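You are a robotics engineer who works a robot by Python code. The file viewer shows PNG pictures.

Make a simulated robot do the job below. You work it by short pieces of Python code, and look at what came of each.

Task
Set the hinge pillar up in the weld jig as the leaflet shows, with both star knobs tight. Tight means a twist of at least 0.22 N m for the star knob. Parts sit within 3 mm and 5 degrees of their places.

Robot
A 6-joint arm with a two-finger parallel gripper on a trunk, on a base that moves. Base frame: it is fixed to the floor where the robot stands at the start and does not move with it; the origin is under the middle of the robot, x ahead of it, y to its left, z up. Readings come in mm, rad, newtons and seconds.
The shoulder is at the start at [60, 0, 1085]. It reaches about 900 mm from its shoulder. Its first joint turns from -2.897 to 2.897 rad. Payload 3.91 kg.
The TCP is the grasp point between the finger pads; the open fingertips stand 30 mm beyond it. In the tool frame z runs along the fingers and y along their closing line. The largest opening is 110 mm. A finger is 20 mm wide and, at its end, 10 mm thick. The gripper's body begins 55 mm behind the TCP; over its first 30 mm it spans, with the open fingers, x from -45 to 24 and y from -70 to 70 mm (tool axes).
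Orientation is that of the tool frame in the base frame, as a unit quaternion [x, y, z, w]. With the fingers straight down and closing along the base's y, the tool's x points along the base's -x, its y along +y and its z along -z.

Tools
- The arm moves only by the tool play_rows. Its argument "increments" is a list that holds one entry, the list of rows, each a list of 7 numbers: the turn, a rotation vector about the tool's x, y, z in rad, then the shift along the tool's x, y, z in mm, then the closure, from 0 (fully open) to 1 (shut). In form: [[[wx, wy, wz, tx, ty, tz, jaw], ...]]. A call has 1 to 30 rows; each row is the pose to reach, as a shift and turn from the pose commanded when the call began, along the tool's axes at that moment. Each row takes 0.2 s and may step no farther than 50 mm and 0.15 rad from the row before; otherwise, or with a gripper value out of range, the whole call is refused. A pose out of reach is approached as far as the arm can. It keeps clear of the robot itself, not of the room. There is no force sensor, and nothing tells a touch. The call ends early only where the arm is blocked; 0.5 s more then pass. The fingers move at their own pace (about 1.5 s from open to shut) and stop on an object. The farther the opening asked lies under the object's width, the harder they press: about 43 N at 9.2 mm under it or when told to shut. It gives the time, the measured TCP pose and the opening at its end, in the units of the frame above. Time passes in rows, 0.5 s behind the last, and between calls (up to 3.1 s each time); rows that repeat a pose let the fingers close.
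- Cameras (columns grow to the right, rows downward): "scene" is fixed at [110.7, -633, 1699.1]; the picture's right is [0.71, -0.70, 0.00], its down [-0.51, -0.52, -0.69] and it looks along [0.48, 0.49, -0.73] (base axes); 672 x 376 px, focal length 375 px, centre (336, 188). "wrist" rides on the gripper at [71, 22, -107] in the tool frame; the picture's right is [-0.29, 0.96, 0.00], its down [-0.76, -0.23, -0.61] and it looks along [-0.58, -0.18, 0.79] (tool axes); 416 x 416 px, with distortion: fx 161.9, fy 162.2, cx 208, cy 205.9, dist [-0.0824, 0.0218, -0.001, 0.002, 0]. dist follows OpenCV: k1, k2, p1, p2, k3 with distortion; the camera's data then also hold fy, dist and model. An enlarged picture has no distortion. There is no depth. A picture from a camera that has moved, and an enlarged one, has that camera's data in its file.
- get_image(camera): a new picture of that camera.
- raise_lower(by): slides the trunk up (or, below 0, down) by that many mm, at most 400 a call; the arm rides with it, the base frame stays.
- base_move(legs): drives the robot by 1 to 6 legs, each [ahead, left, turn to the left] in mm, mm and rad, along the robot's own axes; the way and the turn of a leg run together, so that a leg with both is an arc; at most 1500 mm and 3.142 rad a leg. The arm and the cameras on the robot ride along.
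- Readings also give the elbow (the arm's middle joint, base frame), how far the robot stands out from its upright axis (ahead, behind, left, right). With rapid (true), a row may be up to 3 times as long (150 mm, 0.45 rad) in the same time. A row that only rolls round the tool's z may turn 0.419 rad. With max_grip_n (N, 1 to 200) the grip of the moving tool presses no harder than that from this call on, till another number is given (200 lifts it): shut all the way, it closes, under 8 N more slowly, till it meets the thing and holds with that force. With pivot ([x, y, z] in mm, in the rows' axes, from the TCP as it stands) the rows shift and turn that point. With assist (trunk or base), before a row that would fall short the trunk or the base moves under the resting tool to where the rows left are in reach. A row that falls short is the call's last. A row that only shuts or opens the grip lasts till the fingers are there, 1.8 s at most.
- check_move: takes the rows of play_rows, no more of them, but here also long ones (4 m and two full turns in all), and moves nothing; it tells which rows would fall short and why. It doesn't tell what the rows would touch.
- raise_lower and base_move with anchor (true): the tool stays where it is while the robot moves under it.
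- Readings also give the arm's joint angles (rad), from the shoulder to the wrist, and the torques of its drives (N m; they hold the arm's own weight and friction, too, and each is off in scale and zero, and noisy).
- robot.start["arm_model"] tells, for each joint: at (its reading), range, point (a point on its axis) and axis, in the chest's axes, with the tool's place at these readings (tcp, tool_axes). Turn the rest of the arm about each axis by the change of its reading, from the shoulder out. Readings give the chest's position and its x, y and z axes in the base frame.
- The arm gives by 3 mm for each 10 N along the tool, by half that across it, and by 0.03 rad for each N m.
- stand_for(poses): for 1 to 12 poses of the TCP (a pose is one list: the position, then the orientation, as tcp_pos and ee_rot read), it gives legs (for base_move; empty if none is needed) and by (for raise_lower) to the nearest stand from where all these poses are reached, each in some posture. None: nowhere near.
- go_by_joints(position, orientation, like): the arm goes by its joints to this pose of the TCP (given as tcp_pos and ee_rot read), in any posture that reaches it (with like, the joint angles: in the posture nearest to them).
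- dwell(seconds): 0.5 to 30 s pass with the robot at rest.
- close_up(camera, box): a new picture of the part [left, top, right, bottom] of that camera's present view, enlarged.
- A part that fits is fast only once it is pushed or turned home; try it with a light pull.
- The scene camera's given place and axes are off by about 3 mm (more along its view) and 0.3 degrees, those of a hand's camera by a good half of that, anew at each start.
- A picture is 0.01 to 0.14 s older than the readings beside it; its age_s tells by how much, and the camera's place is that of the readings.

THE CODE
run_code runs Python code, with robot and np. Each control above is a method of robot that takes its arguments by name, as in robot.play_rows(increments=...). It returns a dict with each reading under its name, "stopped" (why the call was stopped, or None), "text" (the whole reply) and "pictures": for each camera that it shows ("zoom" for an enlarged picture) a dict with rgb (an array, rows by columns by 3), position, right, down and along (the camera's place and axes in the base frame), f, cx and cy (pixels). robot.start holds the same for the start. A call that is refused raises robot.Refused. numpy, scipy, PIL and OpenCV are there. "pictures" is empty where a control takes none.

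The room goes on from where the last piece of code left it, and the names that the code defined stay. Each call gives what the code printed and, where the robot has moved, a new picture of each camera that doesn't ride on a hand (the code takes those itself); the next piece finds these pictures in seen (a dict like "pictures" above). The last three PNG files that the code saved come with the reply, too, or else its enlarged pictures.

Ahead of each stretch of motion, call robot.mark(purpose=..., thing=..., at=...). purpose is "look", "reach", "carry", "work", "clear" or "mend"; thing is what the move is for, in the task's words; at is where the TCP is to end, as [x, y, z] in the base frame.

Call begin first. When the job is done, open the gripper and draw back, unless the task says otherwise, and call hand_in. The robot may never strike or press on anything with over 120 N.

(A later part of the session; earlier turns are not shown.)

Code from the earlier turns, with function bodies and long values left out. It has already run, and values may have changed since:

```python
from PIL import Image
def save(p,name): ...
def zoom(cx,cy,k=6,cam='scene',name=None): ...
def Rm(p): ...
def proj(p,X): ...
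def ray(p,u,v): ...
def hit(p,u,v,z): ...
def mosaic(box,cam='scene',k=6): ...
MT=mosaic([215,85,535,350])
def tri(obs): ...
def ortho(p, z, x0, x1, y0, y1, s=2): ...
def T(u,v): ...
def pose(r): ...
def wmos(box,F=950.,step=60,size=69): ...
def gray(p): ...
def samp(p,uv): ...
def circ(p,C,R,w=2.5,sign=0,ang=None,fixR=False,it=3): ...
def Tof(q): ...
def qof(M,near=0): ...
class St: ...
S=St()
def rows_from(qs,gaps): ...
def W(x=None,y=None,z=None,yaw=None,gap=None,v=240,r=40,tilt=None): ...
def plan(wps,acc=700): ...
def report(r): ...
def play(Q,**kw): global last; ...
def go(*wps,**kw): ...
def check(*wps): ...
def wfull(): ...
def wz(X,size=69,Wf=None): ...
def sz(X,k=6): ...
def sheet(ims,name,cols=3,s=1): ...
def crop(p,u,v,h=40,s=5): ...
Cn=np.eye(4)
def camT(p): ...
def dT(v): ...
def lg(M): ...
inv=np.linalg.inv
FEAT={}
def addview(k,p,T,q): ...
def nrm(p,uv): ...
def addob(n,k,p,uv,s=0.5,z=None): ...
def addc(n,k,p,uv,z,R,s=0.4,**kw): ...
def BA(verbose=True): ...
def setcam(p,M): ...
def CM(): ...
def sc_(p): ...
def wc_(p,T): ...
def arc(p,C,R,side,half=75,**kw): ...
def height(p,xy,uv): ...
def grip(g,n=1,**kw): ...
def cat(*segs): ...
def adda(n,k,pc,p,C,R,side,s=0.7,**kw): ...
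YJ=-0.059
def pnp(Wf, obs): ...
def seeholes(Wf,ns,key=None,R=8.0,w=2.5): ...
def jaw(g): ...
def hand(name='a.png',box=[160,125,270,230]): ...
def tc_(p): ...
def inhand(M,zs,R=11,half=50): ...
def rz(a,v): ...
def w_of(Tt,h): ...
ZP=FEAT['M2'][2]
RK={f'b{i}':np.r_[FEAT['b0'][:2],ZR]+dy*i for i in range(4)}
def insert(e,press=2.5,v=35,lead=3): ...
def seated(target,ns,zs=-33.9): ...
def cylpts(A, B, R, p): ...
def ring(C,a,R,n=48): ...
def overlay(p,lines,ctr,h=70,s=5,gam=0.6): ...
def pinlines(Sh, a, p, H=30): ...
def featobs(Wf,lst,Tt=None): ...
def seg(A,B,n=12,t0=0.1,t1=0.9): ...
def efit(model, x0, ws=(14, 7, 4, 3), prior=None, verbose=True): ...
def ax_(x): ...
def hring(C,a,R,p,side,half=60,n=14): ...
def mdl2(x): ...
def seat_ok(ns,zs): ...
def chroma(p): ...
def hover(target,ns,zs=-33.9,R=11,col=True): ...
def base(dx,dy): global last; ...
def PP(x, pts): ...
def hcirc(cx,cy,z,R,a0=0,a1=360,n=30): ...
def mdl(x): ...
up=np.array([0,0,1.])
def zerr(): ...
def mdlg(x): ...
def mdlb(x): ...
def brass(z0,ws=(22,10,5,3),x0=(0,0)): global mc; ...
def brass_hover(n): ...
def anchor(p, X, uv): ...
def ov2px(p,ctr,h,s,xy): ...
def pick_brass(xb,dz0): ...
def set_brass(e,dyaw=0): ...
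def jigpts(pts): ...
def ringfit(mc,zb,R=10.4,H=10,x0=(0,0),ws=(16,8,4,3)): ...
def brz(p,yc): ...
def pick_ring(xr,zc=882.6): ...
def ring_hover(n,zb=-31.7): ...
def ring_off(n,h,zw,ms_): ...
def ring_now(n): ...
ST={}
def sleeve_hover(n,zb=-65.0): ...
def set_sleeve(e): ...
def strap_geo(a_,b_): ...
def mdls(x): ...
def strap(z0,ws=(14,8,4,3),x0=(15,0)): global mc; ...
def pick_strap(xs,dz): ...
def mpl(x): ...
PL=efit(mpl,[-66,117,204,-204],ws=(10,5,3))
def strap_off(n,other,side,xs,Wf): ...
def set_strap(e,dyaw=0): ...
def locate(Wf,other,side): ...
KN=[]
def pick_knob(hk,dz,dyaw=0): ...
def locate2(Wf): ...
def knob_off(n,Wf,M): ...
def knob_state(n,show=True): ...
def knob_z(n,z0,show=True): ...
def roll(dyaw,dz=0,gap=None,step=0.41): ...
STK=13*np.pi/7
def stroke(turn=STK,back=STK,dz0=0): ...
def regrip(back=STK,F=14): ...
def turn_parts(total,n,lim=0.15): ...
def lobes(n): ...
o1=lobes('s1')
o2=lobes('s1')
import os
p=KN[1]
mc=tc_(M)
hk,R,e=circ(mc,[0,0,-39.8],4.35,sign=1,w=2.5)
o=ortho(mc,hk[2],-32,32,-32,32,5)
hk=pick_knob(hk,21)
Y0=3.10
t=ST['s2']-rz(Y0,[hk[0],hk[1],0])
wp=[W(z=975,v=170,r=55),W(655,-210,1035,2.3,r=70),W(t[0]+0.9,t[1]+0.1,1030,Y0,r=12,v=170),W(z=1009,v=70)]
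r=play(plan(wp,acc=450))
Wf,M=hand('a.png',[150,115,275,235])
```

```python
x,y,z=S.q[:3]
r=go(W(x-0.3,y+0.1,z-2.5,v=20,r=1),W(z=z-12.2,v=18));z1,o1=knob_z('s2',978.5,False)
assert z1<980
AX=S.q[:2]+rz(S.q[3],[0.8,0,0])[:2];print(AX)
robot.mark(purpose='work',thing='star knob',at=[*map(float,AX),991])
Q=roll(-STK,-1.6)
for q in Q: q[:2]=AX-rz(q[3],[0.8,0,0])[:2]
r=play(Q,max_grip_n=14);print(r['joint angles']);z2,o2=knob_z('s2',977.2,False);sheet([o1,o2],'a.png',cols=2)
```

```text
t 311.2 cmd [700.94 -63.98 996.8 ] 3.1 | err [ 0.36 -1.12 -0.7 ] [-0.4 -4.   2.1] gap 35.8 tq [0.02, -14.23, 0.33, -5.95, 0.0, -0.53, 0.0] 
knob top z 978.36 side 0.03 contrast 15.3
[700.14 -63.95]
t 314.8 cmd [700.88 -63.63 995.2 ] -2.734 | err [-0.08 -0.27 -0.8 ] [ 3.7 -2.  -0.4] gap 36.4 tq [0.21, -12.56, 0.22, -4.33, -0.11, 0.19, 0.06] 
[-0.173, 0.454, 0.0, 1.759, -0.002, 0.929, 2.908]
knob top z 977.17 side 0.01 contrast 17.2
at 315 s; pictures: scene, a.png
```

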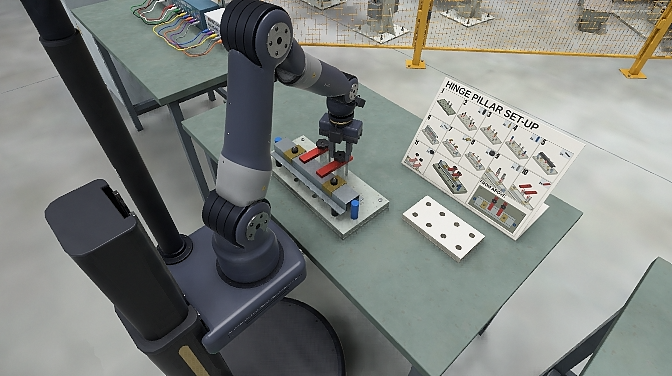

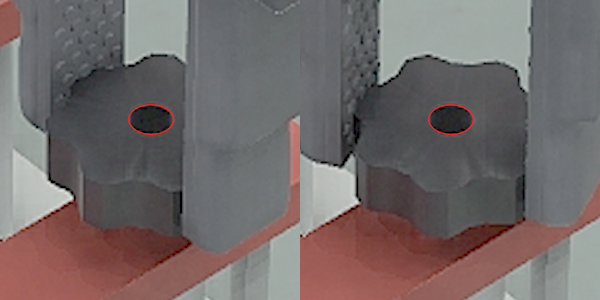

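```python
def regrip(back=STK,F=14,xy=None):
    q0,g0=S.q.copy(),S.gap;parts=[np.array([np.r_[S.q,49]])];S.gap=49
    Q=roll(back)
    if xy is not None: Q[:,:2]=q0[:2]+np.linspace(0,1,len(Q)+1)[1:,None]*(xy-q0[:2])
    parts.append(Q);S.q=Q[-1,:6].copy();parts.append(np.array([np.r_[S.q,0]]));S.q,S.gap=q0,g0
    return play(np.concatenate(parts),max_grip_n=F)
ims=[]
for i in range(3):
    regrip(xy=AX);r=play(roll(-STK,-1.16));z,o=knob_z('s2',976-1.16*i,False);ims.append(o)
    if abs(r['joint torques'][6])>0.18: break
sheet(ims,'a.png',cols=3,s=0.7)
```

```text
t 320.1 cmd [700.14 -63.95 995.2 ] 3.1 | err [-0.24 -0.25 -1.1 ] [-0.4 -0.  -2. ] gap 37.1 tq [0.59, -13.45, 0.15, -4.21, -0.09, -0.03, -0.06] 
t 323.7 cmd [700.14 -63.95 994.04] -2.734 | err [-0.64 -0.45 -0.34] [-0.3 -0.4  2. ] gap 37.0 tq [-0.58, -13.42, 0.12, -5.39, 0.05, -0.42, 0.06] 
knob top z 975.98 side -0.04 contrast 17.0
t 329.2 cmd [700.14 -63.95 994.04] 3.1 | err [-0.14 -0.35 -0.04] [-0.4 -0.   0. ] gap 37.3 tq [0.03, -13.46, 0.27, -4.21, -0.2, 0.11, 0.01] 
t 332.9 cmd [700.14 -63.95 992.88] -2.734 | err [-0.74  0.25 -0.48] [-2.6  2.   0.4] gap 37.2 tq [0.22, -13.04, 0.37, -4.18, -0.19, 0.17, 0.06] 
knob top z 974.75 side 0.0 contrast 12.6
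t 338.4 cmd [700.14 -63.95 992.88] 3.1 | err [-0.44  0.25 -0.58] [-0.4  0.1  6. ] gap 37.2 tq [0.23, -13.47, 0.31, -4.17, -0.23, 0.11, 0.01] 
t 342.2 cmd [700.14 -63.95 991.72] -2.734 | err [-0.84 -0.25 -0.52] [-0.3 -1.2 -4.3] gap 37.2 tq [0.45, -12.88, 0.22, -4.27, -0.07, 0.14, 0.0] 
knob top z 973.67 side -0.03 contrast 9.0
at 342 s; pictures: scene, a.png
```

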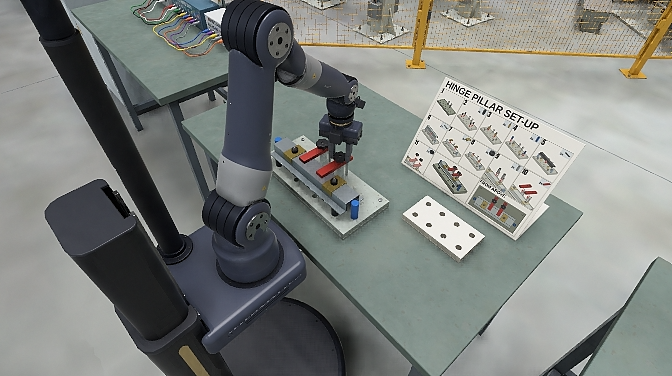

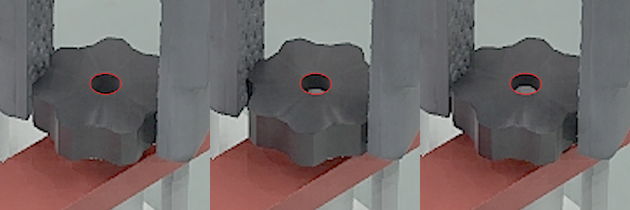

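```python
regrip(F=24);r=play(roll(-3.9,-0.78));tot=3.9
while tot<5.8:
    tq=r['joint torques'][6]
    if tq>0.40: break
    st=min(0.35 if tq<0.15 else 0.15,STK-tot+0.001);r=play(roll(-st,-0.2*st,step=0.2));tot+=st
print(tot,r['joint angles'])
o2=lobes('s2');sheet([o2,sz(ST['s2']+[0,30,0])],'a.png',cols=2,s=0.8);os.remove('b.png')
```

```text
t 347.2 cmd [700.14 -63.95 991.72] 3.1 | err [-1.64 -0.65 -0.42] [-0.4  2.1  6. ] gap 36.5 tq [0.84, -12.96, 0.34, -6.02, -0.23, -0.61, -0.03] 
t 350.1 cmd [700.14 -63.95 990.94] -0.8 | err [-0.84  0.15 -1.34] [0.7 0.8 1.8] gap 36.2 tq [0.35, -12.92, 0.32, -4.26, -0.19, 0.32, -0.2] 
t 351.2 cmd [700.14 -63.95 990.87] -1.15 | err [-0.84  0.15 -1.37] [11.2  2.2  3.4] gap 36.8 tq [0.91, -13.96, 0.23, -4.96, -0.11, 0.25, 0.48] 
4.25 [-0.171, 0.461, 0.0, 1.765, 0.003, 0.916, 1.304]
at 351 s; pictures: scene, a.png
```

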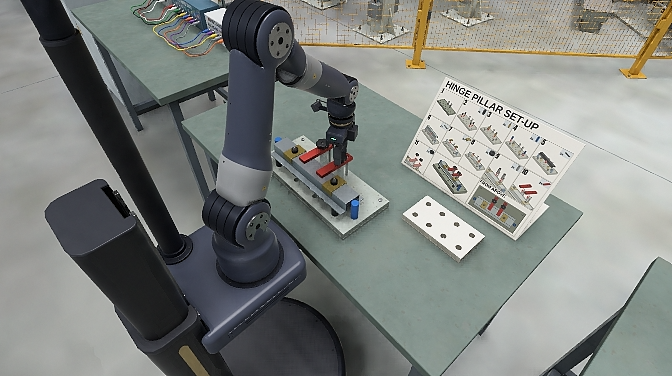

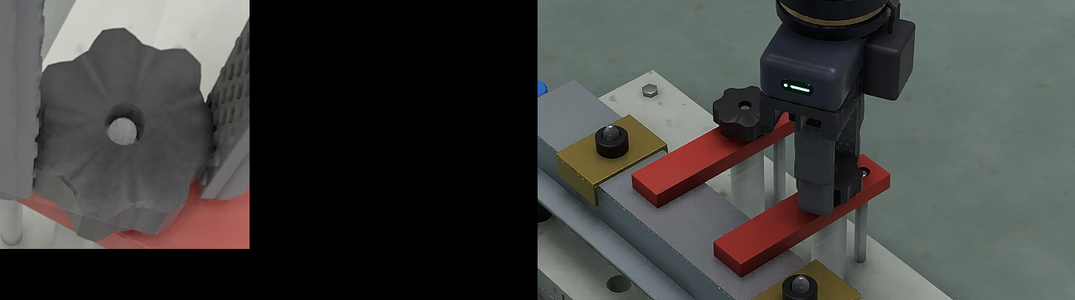

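```python
robot.mark(purpose='clear',thing='star knob',at=[640,60,1160])
r=play(cat(('g',54,1),[W(z=1045,r=25),W(640,60,1160,-0.6,gap=110)]),max_grip_n=200)
MF=mosaic([245,115,400,245]);save(MF,'a.png')
Wf=wfull();WF=wmos([80,70,300,225],F=800.);save(WF,'b.png')
```

```text
t 353.7 cmd [ 640.   60. 1160.] -0.6 | err [-0.5  1.3 -1.7] [-7.4  2.5  1.3] gap 109.7 tq [0.38, -9.98, 0.22, -6.32, -0.03, -0.07, -0.05]
at 354 s; pictures: scene, a.png, b.png
```

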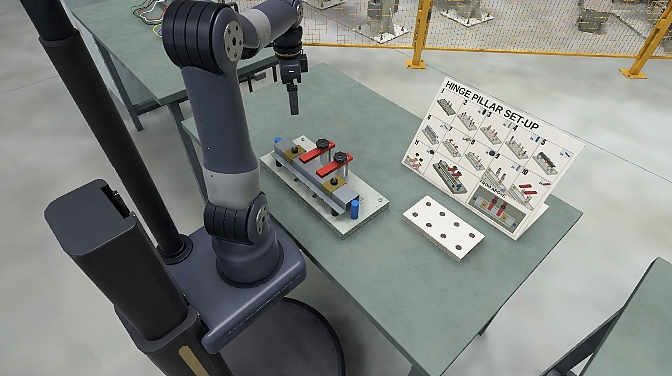

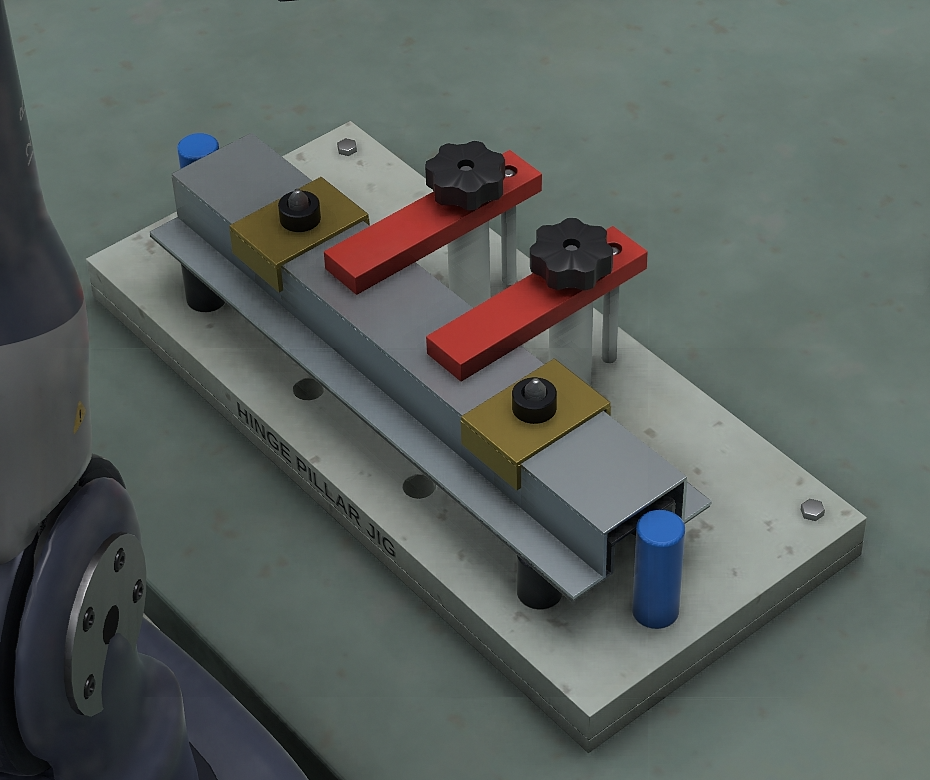

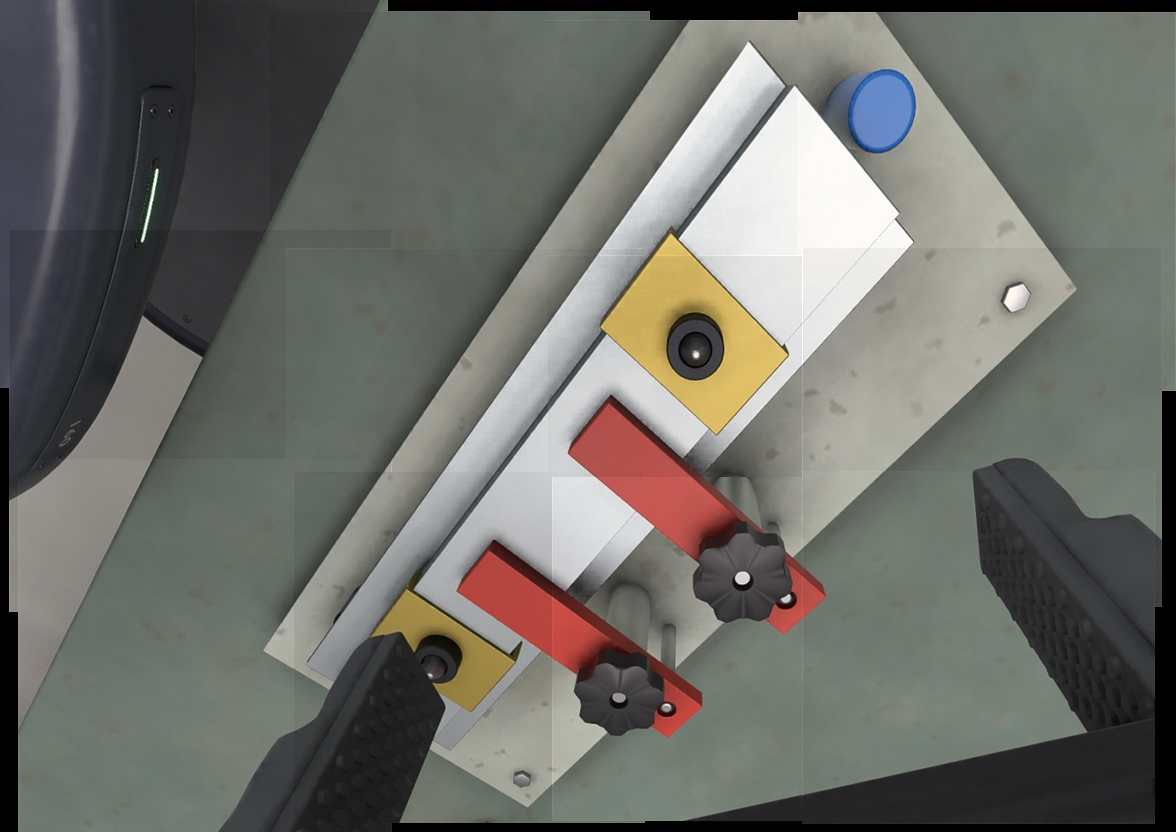

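```python
mf=sc_(MF);Lall=[]
def tojig(P): return rz(0.05913,np.r_[P[:2]-FEAT['M2'][:2],P[2]])
for n in ('s1','s2'):
    def m(x): return [(mf,PP(x,seg([-80,-12.75,0],[-20,-12.75,0]))),(mf,PP(x,seg([-80,12.75,0],[-20,12.75,0]))),(mf,PP(x,seg([-82,-12,0],[-82,12,0]))),(mf,PP(x,seg([40,-12,0],[40,5,0]))),(mf,PP(x,seg([-82,-12,-12],[-82,12,-12])))]
    x=efit(m,[*ST[n][:2],954,YJ],ws=(10,6,3,2),prior=np.array([3,3,.05,.1]));Lall+=[L for _,L in m(x)]
    print('strap',n,'centre',tojig(PP(x,[-21,0,0])),'nose',tojig(PP(x,[-82,0,0])),'yaw deg',np.degrees(x[3]+0.05913))
def m(x): return [(mf,PP(x,seg([-25.7,-160,0],[-25.7,-115,0]))),(mf,PP(x,seg([25.7,-160,0],[25.7,-115,0]))),(mf,PP(x,seg([-25,-166,0],[25,-166,0]))),(mf,PP(x,seg([-25,166,0],[25,166,0]))),(mf,PP(x,seg([-25.7,115,0],[-25.7,160,0]))),(mf,PP(x,seg([-43.6,-160,-30.2],[-43.6,160,-30.2],30)))]
x=efit(m,[*FEAT['M2'][:2],942,YJ],ws=(6,3,2),prior=np.array([3,3,.05,.1]));Lall+=[L for _,L in m(x)];print('pillar',tojig(x[:3]),np.degrees(x[3]+0.05913))
for n,C,R in (('knob L',np.r_[ST['s1'][:2],972.7],4.35),('knob R',np.r_[ST['s2'][:2],972.7],4.35),('blue L',FEAT['M0']+[0,0,57.5],11),('blue R',FEAT['M4']+[0,0,57.5],11),('ring L',FEAT['M1']+[0,0,77.2],10.4),('ring R',FEAT['M3']+[0,0,77.2],10.4)):
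    c,_,e=arc(mf,C,R,'far',half=80,fixR=True,w=1.5);print(n,c-C,round(e,2));Lall.append(ring(C,up,R))
print('rack corner',hit(sc_(sz([720,-360,870])),207,83,FEAT['rc'][2])-FEAT['rc'])
Image.fromarray(overlay(mf,Lall,jigpts([20,-20,930]),380,1.3,gam=0.7)).save('a.png')
```

```text
fit [704.484, 15.471, 953.991, -0.068] res [0.2, -0.2, 0.0, -0.6, 0.6]
strap s1 centre [ 49.28  39.95 953.99] nose [-11.72  40.47 953.99] yaw deg -0.49382210522393044
fit [699.767, -64.101, 953.991, -0.059] res [0.2, -0.2, 0.0, -0.6, 0.6]
strap s2 centre [ 49.27 -39.96 953.99] nose [-11.73 -39.98 953.99] yaw deg 0.02762970410744935
fit [631.287, -21.92, 942.022, -0.048] res [-0.1, 0.5, 0.2, -1.1, 1.5, -0.2]
pillar [ -0.59  -1.88 942.02] 0.654359645481303
knob L [0.31 0.34 0.  ] 0.06
knob R [0.34 0.47 0.  ] 0.05
blue L [0.86 1.53 0.  ] 0.09
blue R [0.88 1.29 0.  ] 0.05
ring L [ 0.12 -1.    0.  ] 0.05
ring R [ 1.33 -1.19  0.  ] 0.06
rack corner [-0.56  0.25  0.  ]
at 354 s; pictures: a.png
```

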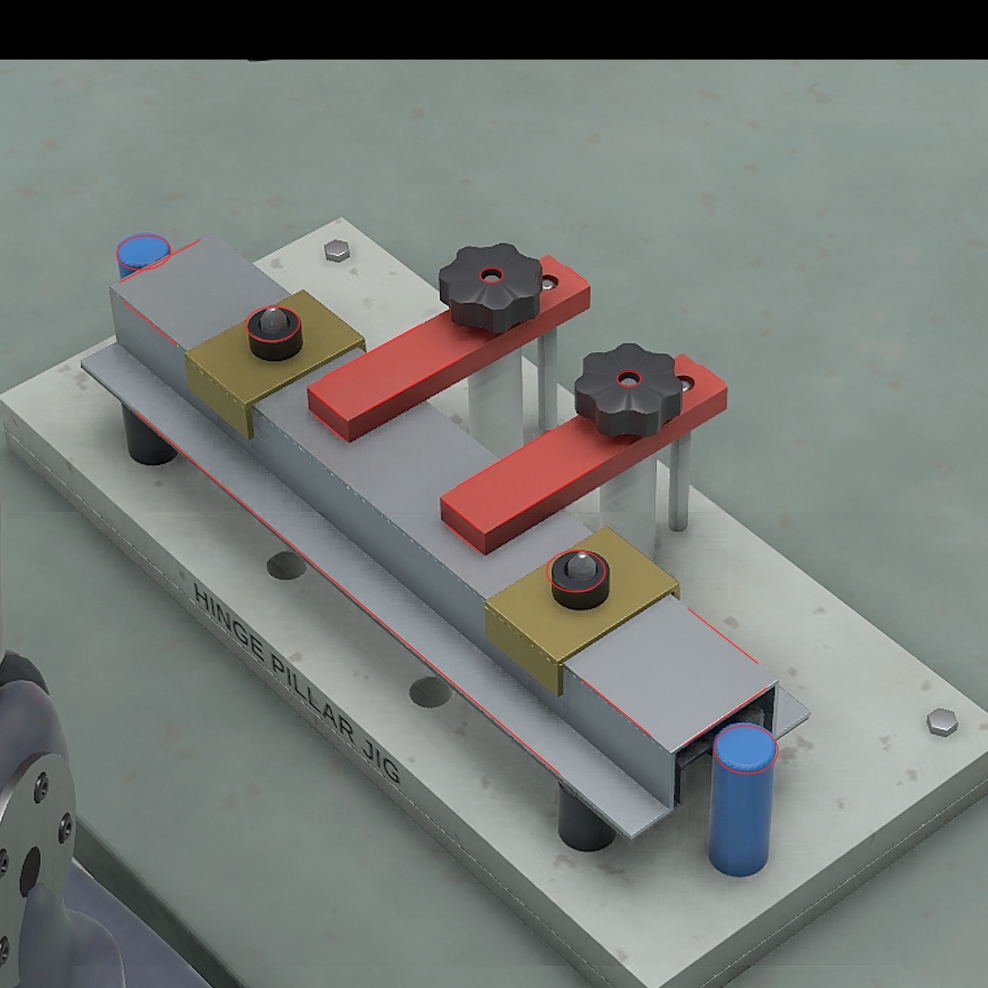

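```python
ms=sc_(MT)
for n in ('u0','u1'):
    C=RK[n]+[0,0,57.5];print('rack',n,arc(ms,C,11,'far',half=80,fixR=True,w=1.5)[0]-C)
T0=camT(Wf)@inv(Cn)
def m(x):
    Tt=T0.copy();Tt[:3,3]+=x;b=wc_(WF,Tt);J=lambda a,c:jigpts([a,c,ZP])
    return [(b,seg(J(PL[0],180),J(PL[0],-190),30)),(b,seg(J(PL[1],200),J(PL[1],60))),(b,seg(J(PL[1],-130),J(PL[1],-200))),(b,seg(J(-10,PL[2]),J(115,PL[2]))),(b,seg(J(60,PL[3]),J(115,PL[3]))),(b,seg(J(-64,PL[3]),J(-45,PL[3])))]
d=efit(m,[0,0,0],ws=(10,5,3),prior=np.ones(3));Tt=T0.copy();Tt[:3,3]+=d;b=wc_(WF,Tt)
def m2(x):
    L=x[4];o=[(mf,PP(x,seg([-25.7,-160,0],[-25.7,-115,0]))),(mf,PP(x,seg([25.7,-160,0],[25.7,-115,0]))),(mf,PP(x,seg([-25,-L,0],[25,-L,0]))),(mf,PP(x,seg([-43.6,-160,-30.2],[-43.6,160,-30.2],30)))]
    return o+[(b,PP(x,seg([-25,L,0],[25,L,0]))),(b,PP(x,seg([-43.6,-160,-30.2],[-43.6,160,-30.2],30))),(b,PP(x,seg([43.6,115,-30.2],[43.6,160,-30.2]))),(b,PP(x,seg([-43,-L,-30.2],[-30,-L,-30.2],6)))]
x=efit(m2,[631.5,-21,942,-0.05,166],ws=(7,4,3));print('pillar',tojig(x[:3]),np.degrees(x[3]+0.05913))
C=FEAT['M1']+[0,0,77];c,R,e=circ(b,C,10.4,sign=1,w=2);print('ring L',tojig(c),R)
C=FEAT['M0']+[0,0,58];c,R,e=arc(b,C,11,'far',half=100,w=2);print('blue L',tojig(c),R)
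Image.fromarray(overlay(b,[L for p,L in m2(x) if p is b],jigpts([0,100,940]),350,0.7)).save('a.png')
```

```text
rack u0 [1.2  0.41 0.  ]
rack u1 [1.2  0.39 0.  ]
fit [0.188, -0.441, 0.265] res [0.0, 0.0, 0.0, -0.0, -0.2, 0.2]
fit [631.759, -21.795, 942.51, -0.053, 166.62] res [-0.1, 0.3, -0.1, -1.3, -0.0, 0.0, 0.4, 0.2]
pillar [ -0.12  -1.73 942.51] 0.3323810099093765
ring L [ -0.59  89.01 955.07] 11.066445646735142
blue L [ -0.18 179.66 936.07] 10.948444252567933
at 354 s; pictures: a.png
```

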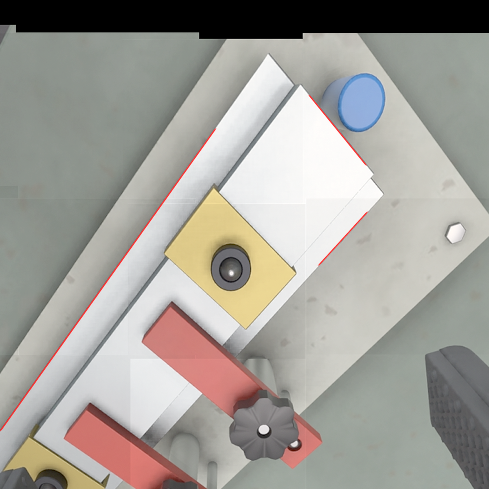

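Request:
hand_in()

```text
Handed in.
```

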